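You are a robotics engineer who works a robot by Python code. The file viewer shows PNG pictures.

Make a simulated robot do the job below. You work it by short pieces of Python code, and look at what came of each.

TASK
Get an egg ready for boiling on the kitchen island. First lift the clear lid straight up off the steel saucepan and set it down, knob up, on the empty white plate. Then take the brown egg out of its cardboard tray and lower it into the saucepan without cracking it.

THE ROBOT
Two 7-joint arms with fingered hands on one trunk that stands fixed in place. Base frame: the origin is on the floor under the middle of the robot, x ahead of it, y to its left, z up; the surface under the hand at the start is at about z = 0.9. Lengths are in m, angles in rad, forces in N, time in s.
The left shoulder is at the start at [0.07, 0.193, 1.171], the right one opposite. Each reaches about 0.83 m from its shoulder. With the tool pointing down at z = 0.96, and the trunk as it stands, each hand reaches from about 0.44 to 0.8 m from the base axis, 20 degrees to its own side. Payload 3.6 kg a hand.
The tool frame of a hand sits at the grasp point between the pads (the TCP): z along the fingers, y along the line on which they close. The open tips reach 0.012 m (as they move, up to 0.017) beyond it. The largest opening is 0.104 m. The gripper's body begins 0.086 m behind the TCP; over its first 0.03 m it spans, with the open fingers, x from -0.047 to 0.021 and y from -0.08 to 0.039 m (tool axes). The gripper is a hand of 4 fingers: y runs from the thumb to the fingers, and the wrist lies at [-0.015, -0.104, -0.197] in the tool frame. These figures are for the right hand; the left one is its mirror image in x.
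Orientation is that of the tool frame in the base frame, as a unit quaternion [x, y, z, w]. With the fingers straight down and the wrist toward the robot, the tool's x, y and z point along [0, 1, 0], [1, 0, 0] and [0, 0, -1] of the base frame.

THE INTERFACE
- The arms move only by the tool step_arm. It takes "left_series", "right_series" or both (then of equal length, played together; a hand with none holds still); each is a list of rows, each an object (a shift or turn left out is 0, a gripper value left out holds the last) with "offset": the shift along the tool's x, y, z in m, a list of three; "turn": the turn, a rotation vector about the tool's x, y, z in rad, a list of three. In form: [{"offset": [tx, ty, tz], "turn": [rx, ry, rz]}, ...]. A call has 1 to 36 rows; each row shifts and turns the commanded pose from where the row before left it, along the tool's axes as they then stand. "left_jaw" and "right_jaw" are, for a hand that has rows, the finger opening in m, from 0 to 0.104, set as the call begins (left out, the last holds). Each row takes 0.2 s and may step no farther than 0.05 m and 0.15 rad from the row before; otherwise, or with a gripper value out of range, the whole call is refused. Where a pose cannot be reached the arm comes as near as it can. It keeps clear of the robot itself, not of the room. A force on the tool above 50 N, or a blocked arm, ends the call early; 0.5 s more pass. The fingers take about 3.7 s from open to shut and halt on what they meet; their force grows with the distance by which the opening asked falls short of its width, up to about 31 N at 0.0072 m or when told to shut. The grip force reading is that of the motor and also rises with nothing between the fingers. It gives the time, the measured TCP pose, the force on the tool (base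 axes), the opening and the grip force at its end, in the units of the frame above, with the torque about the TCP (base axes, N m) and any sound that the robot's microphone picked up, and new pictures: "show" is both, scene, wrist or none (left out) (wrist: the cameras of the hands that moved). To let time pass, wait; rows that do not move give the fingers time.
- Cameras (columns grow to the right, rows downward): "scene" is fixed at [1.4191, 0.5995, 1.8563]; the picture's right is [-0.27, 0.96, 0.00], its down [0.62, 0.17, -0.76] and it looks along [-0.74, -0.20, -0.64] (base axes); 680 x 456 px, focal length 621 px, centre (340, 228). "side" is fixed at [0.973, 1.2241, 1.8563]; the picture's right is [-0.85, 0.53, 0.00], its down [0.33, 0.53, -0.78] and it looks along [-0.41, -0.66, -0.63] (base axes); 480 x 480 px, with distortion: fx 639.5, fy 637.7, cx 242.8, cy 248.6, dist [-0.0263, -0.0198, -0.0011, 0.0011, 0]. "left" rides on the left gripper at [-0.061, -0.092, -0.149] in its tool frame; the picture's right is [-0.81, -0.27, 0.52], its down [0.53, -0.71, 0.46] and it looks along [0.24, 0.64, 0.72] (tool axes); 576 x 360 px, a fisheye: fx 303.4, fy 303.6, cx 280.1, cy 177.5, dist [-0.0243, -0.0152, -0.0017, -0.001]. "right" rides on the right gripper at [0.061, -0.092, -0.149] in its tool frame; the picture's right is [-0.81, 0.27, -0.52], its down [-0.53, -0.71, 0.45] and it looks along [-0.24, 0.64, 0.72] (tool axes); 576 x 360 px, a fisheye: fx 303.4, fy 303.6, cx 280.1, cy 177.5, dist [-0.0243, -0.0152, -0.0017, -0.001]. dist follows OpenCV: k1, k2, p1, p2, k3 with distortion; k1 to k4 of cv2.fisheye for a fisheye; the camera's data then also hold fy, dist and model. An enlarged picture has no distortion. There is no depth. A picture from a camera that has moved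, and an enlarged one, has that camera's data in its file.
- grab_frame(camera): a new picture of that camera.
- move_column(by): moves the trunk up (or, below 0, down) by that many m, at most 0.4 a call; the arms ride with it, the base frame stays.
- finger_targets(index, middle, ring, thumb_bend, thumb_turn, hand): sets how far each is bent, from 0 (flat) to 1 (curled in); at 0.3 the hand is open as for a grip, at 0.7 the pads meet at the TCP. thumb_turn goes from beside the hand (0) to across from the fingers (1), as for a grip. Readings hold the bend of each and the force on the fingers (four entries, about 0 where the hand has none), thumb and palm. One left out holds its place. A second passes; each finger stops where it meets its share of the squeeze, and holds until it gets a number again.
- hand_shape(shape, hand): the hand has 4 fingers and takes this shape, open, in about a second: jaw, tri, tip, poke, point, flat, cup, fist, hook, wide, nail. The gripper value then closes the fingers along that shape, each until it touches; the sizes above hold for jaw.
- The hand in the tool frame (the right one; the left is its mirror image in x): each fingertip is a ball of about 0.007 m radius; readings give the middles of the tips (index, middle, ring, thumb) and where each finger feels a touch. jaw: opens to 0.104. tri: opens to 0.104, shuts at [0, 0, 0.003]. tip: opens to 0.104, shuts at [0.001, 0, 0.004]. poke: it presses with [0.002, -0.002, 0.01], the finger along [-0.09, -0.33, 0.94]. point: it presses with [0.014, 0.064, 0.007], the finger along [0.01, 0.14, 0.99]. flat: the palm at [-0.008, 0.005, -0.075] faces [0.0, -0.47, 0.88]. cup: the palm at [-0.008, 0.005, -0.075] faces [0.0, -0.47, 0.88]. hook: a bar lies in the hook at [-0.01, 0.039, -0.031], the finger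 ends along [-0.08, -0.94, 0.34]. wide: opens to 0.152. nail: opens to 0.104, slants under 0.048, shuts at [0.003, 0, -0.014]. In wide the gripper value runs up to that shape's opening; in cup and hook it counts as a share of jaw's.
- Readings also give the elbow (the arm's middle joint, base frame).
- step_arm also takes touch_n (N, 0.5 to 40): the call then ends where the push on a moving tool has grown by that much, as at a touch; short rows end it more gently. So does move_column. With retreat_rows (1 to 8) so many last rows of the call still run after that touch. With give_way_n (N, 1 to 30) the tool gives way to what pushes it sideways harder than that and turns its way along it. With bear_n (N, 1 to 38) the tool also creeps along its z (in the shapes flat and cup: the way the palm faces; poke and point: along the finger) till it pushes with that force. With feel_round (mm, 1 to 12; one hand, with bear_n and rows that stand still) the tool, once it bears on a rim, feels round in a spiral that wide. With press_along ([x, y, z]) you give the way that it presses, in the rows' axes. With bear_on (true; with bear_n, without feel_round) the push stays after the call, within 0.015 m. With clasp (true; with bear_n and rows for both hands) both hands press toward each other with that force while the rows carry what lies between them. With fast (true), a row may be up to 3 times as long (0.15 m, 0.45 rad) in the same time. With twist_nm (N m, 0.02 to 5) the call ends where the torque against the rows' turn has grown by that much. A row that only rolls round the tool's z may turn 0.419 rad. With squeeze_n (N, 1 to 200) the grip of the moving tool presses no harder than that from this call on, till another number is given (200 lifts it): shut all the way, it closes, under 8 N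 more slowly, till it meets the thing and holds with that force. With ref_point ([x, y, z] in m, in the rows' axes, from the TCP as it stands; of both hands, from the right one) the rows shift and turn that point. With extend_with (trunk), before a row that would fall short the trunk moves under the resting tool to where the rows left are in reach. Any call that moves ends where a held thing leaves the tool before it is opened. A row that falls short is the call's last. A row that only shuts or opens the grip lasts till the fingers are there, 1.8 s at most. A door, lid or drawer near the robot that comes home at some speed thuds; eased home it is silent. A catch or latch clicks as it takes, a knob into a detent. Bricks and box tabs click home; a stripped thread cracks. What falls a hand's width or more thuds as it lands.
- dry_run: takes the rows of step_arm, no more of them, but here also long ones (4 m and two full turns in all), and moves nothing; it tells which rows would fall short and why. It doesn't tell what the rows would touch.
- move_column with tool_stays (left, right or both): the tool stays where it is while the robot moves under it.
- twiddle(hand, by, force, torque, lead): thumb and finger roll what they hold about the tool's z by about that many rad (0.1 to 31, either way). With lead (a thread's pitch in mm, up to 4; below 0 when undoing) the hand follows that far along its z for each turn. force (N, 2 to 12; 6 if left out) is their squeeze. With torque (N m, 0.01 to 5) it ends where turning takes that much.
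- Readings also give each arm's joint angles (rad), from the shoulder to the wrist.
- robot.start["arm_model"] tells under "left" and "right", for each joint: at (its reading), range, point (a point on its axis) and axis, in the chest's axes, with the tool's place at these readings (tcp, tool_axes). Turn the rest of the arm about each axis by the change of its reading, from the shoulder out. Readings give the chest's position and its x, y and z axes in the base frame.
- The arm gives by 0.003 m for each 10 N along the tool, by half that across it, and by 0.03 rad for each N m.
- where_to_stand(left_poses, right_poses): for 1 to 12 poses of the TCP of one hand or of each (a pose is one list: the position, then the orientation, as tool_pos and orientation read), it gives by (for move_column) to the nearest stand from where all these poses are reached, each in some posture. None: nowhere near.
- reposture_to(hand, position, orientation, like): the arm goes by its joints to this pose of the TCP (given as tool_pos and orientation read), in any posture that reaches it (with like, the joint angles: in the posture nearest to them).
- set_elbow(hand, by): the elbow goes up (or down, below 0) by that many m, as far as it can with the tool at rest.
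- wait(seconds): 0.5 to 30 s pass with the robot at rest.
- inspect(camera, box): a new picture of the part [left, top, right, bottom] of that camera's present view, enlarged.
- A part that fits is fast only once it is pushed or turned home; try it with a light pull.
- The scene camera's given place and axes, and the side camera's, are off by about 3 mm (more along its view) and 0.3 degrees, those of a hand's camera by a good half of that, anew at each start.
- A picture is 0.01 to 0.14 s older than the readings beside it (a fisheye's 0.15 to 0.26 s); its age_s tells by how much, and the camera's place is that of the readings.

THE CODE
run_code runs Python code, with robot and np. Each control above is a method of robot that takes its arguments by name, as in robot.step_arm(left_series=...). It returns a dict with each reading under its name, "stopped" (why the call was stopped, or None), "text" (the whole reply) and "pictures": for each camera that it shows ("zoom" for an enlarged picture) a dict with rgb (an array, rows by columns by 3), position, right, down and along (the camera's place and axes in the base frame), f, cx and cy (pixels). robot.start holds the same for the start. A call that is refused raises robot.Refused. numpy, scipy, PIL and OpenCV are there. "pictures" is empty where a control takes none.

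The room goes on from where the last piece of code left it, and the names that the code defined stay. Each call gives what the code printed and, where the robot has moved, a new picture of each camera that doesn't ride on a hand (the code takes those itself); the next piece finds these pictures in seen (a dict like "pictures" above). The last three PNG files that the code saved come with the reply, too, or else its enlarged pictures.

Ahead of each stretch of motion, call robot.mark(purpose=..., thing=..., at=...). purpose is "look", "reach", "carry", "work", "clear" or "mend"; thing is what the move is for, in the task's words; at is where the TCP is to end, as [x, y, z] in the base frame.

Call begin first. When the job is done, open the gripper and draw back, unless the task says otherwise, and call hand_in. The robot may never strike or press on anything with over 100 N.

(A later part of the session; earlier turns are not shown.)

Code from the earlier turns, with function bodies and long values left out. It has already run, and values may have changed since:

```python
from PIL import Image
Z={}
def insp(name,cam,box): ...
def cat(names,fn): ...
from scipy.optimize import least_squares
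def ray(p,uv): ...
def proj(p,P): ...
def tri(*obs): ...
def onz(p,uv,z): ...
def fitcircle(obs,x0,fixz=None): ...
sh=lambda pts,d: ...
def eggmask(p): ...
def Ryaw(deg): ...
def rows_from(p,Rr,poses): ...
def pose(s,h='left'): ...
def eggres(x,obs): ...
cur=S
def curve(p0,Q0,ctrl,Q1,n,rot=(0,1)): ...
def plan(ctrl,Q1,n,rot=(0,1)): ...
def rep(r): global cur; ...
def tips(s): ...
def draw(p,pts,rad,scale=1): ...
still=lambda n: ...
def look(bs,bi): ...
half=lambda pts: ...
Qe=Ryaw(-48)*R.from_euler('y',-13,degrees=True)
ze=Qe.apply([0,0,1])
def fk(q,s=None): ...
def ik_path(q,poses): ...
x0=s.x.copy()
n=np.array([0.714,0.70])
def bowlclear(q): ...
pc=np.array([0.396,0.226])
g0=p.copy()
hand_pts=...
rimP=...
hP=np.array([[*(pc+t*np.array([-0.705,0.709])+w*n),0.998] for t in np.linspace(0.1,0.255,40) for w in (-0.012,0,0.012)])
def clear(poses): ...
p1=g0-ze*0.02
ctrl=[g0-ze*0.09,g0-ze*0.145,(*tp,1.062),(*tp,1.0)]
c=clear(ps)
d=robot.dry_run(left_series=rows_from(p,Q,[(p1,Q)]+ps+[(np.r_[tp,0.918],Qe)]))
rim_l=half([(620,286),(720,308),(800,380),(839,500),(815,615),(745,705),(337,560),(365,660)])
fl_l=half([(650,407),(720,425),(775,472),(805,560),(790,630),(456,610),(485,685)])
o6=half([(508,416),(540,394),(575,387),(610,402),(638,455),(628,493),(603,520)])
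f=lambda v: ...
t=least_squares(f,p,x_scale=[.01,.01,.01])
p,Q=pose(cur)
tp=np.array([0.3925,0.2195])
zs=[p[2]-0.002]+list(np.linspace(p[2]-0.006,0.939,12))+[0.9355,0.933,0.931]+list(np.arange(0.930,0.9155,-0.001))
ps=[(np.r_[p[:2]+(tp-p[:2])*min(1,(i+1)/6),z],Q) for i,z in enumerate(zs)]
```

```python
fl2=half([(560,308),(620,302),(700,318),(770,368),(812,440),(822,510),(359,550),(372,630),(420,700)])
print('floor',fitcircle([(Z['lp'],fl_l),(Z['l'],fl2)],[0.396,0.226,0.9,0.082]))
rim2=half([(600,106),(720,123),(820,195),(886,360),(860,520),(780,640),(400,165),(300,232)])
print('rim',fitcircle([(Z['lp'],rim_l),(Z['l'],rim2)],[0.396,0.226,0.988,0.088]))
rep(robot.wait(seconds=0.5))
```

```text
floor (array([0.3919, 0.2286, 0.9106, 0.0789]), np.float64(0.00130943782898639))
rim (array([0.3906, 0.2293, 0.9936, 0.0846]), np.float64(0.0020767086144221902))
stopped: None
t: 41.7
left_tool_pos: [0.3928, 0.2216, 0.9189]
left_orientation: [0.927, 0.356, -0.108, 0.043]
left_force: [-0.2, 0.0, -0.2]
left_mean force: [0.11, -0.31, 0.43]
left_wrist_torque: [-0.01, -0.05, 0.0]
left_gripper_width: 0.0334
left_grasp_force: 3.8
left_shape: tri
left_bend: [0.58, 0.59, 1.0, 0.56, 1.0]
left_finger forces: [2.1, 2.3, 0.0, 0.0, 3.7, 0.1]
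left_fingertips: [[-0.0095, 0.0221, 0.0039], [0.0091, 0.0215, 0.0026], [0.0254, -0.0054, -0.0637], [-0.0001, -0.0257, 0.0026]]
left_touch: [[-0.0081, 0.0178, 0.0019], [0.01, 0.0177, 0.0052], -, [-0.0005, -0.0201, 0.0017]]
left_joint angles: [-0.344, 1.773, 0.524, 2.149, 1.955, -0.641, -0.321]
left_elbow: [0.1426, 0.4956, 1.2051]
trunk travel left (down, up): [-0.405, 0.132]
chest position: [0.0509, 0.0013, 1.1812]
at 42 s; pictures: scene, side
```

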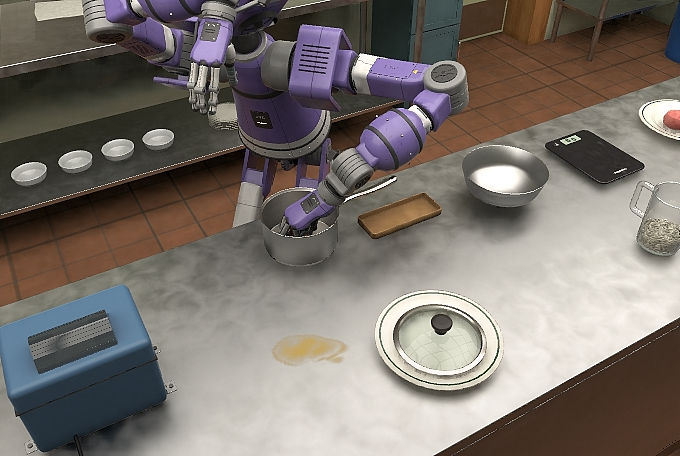

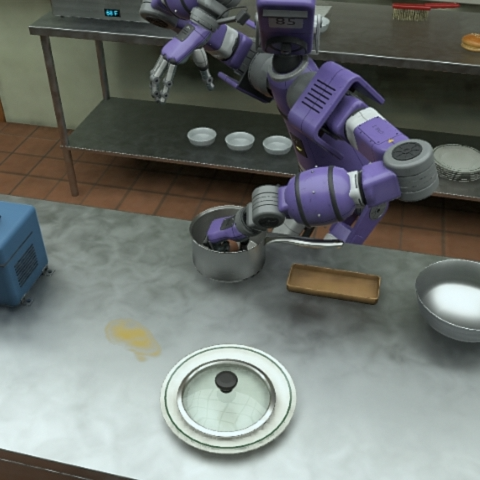

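```python
p,Q=pose(cur)
end=np.array([0.345,0.30,1.15])
robot.mark(purpose='clear',thing='brown egg',at=[float(v) for v in end])
rep(robot.step_arm(left_series=still(2),left_jaw=0.058))
look([240,150,420,271],[180,160,310,290])
```

```text
stopped: None
t: 43.2
left_tool_pos: [0.3923, 0.2211, 0.9187]
left_orientation: [0.927, 0.356, -0.108, 0.044]
left_force: [-1.3, 1.1, 1.4]
left_mean force: [-0.23, 0.01, 0.79]
left_wrist_torque: [-0.03, -0.08, 0.0]
left_gripper_width: 0.0571
left_grasp_force: 0.1
left_shape: tri
left_bend: [0.48, 0.47, 0.95, 0.48, 1.0]
left_finger forces: [0.0, 1.9, 0.1, 0.0, 0.1, 0.0]
left_fingertips: [[-0.0089, 0.0362, 0.0042], [0.0091, 0.0375, 0.003], [0.0255, -0.008, -0.0562], [-0.0007, -0.0373, 0.0032]]
left_touch: [-, [0.0127, 0.0355, 0.0125], -, -]
left_joint angles: [-0.342, 1.772, 0.524, 2.149, 1.955, -0.641, -0.321]
left_elbow: [0.1436, 0.4959, 1.204]
left joints allow a turn about the tool's z of: [3.142, -2.967]
trunk travel left (down, up): [-0.405, 0.132]
chest position: [0.0508, 0.0013, 1.1812]
at 43 s; pictures: scene, side, a.png, b.png
```

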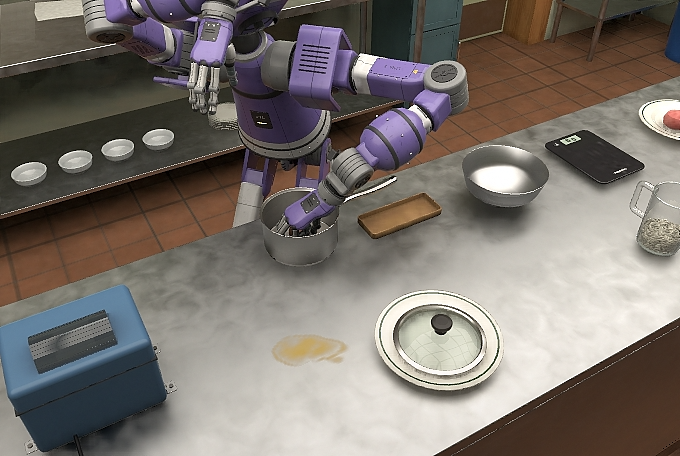

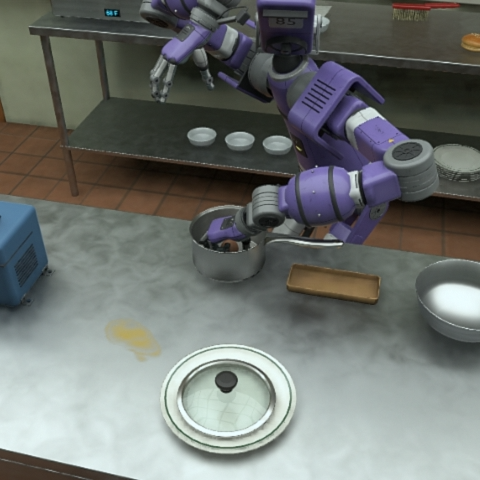

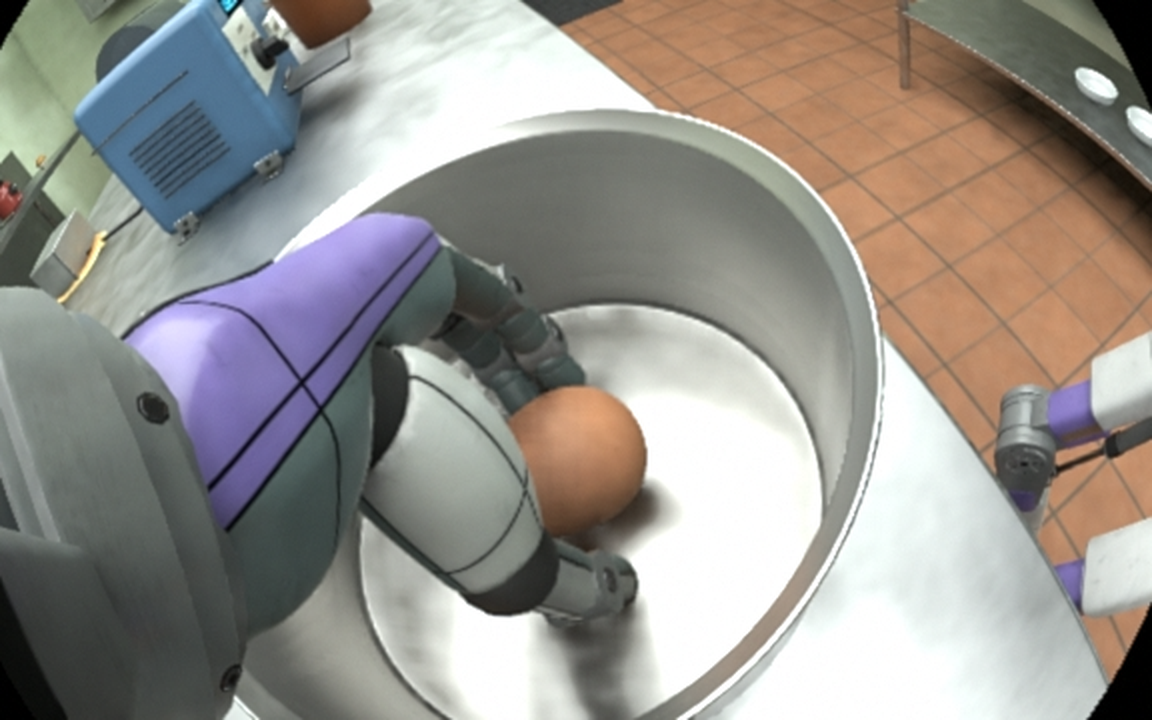

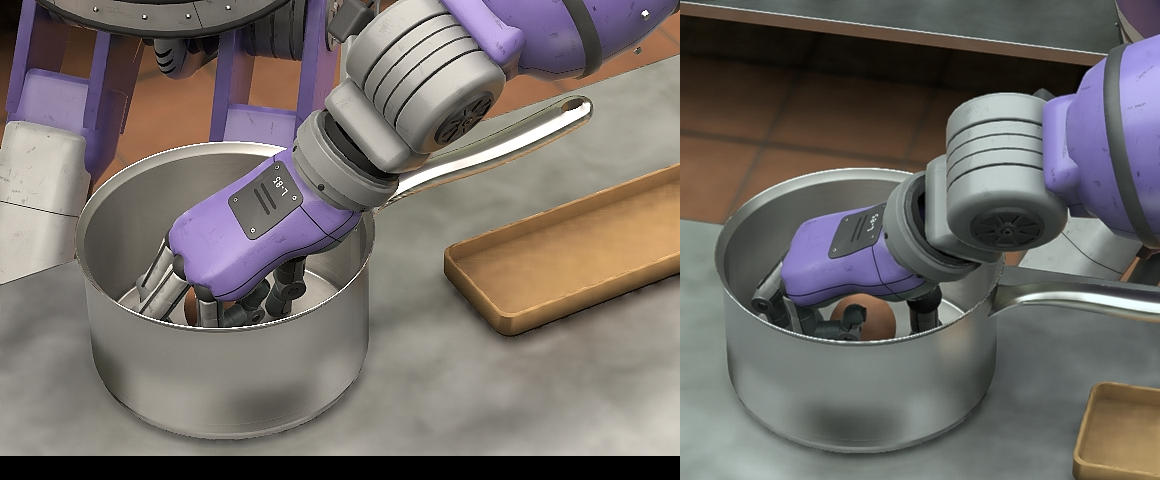

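```python
p,Q=pose(cur)
end=np.array([0.36,0.32,1.15])
rows=plan([p+[0,0,0.07],p+[0,0,0.18],end],Q,15)
d=robot.dry_run(left_series=rows);print(d['text'])
if 'every row is in reach' in d['text']:
    robot.mark(purpose='clear',thing='brown egg',at=[float(v) for v in end])
    rep(robot.step_arm(left_series=rows))
    Z['l']=robot.grab_frame(camera='left')['pictures']['left']
    uv=proj(Z['l'],[0.395,0.225,0.93])[0];print(uv)
    u,v=int(uv[0]),int(min(max(uv[1],70),290))
    insp('f_l','left',[u-70,v-70,u+70,v+70]);Image.fromarray(Z['f_l']['rgb']).save('a.png')
    insp('f1','scene',[240,160,410,274]);insp('f2','side',[175,180,295,300]);cat(['f1','f2'],'b.png')
    insp('f3','scene',[355,280,525,394]);insp('f4','side',[150,320,310,480]);cat(['f3','f4'],'c.png')
```

```text
max step 0.029099088186630945 0.0
every row is in reach
left fingertips at the last pose, as now bent (base frame): [[0.377, 0.285, 1.149], [0.391, 0.296, 1.145], [0.383, 0.348, 1.2], [0.335, 0.345, 1.148]]
stopped: None
t: 46.7
left_tool_pos: [0.3624, 0.318, 1.1505]
left_orientation: [0.927, 0.356, -0.108, 0.044]
left_force: [0.1, 1.1, -1.8]
left_wrist_torque: [-0.02, 0.01, 0.0]
left_gripper_width: 0.0571
left_grasp_force: 0.0
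left_shape: tri
left_bend: [0.48, 0.47, 0.95, 0.48, 1.0]
left_finger forces: [0.0, 0.1, 0.1, 0.0, 0.1, 0.0]
left_fingertips: [[-0.0089, 0.0362, 0.0042], [0.0091, 0.0375, 0.003], [0.0255, -0.008, -0.0562], [-0.0007, -0.0373, 0.0032]]
left_joint angles: [0.236, 1.588, 0.805, 1.897, 2.225, -1.546, -0.253]
left_elbow: [0.0962, 0.5038, 1.1909]
left joints allow a turn about the tool's z of: [1.571, -3.316]
trunk travel left (down, up): [-0.405, 0.132]
chest position: [0.051, 0.0013, 1.1812]
[338.3528 235.3942]
at 47 s; pictures: scene, side, a.png, b.png, c.png
```

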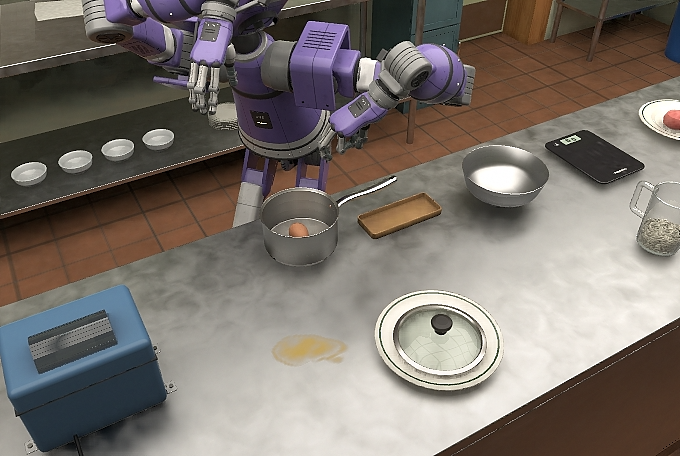

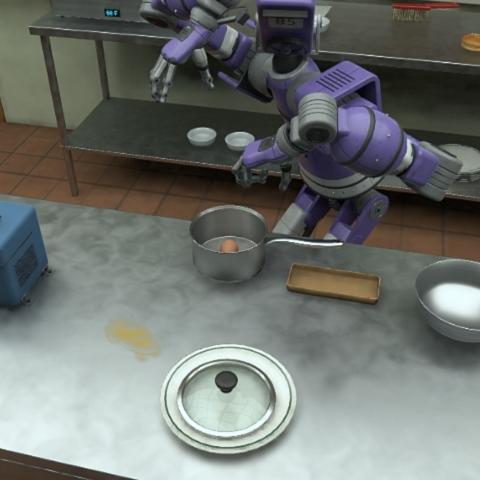

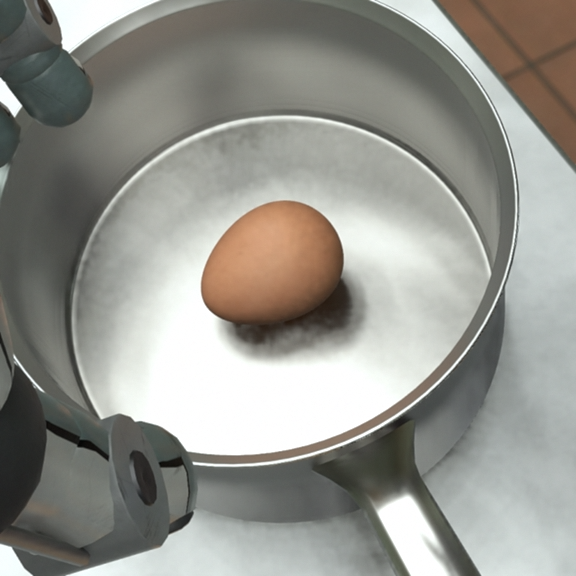

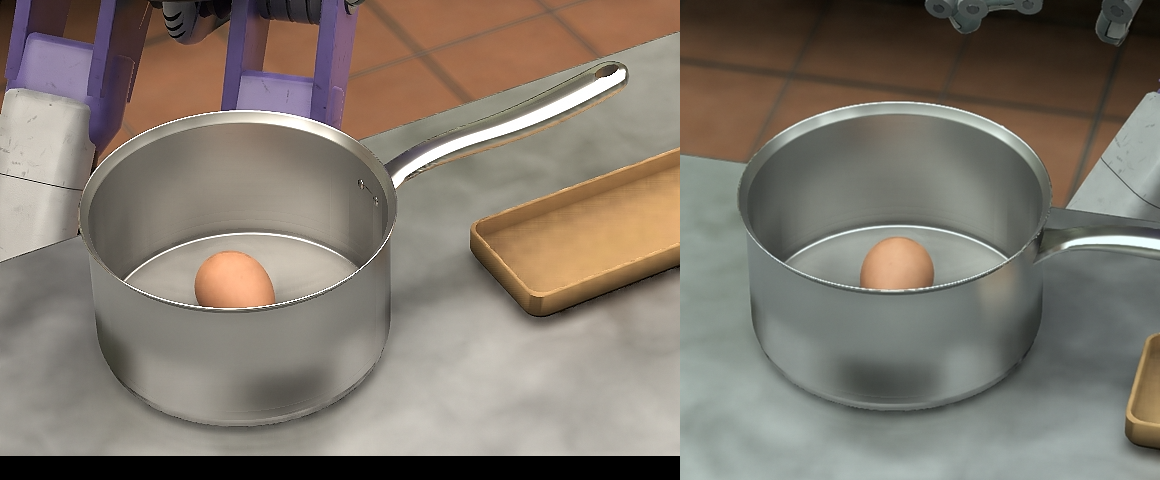

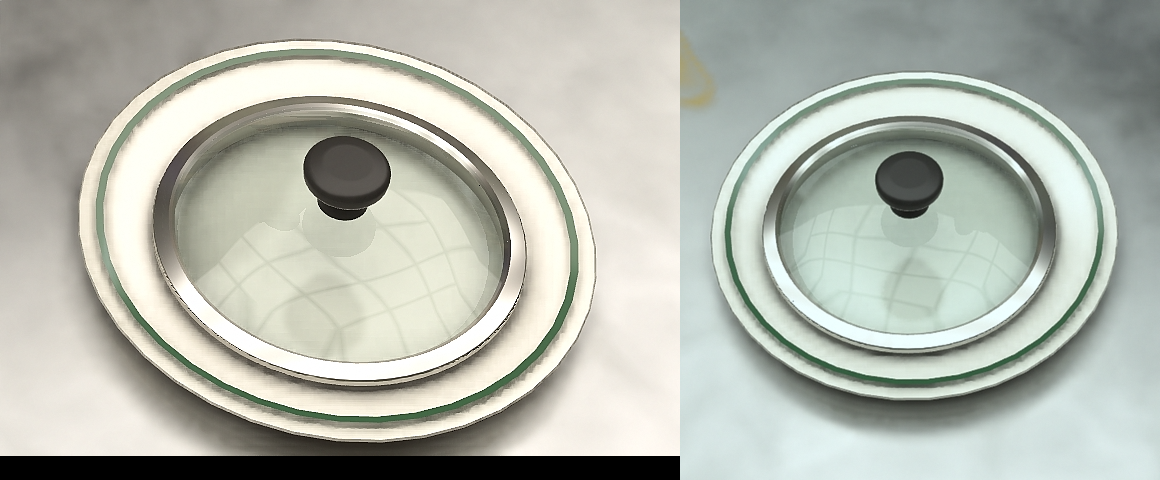

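Request:
hand_in()

```text
Handed in.
```

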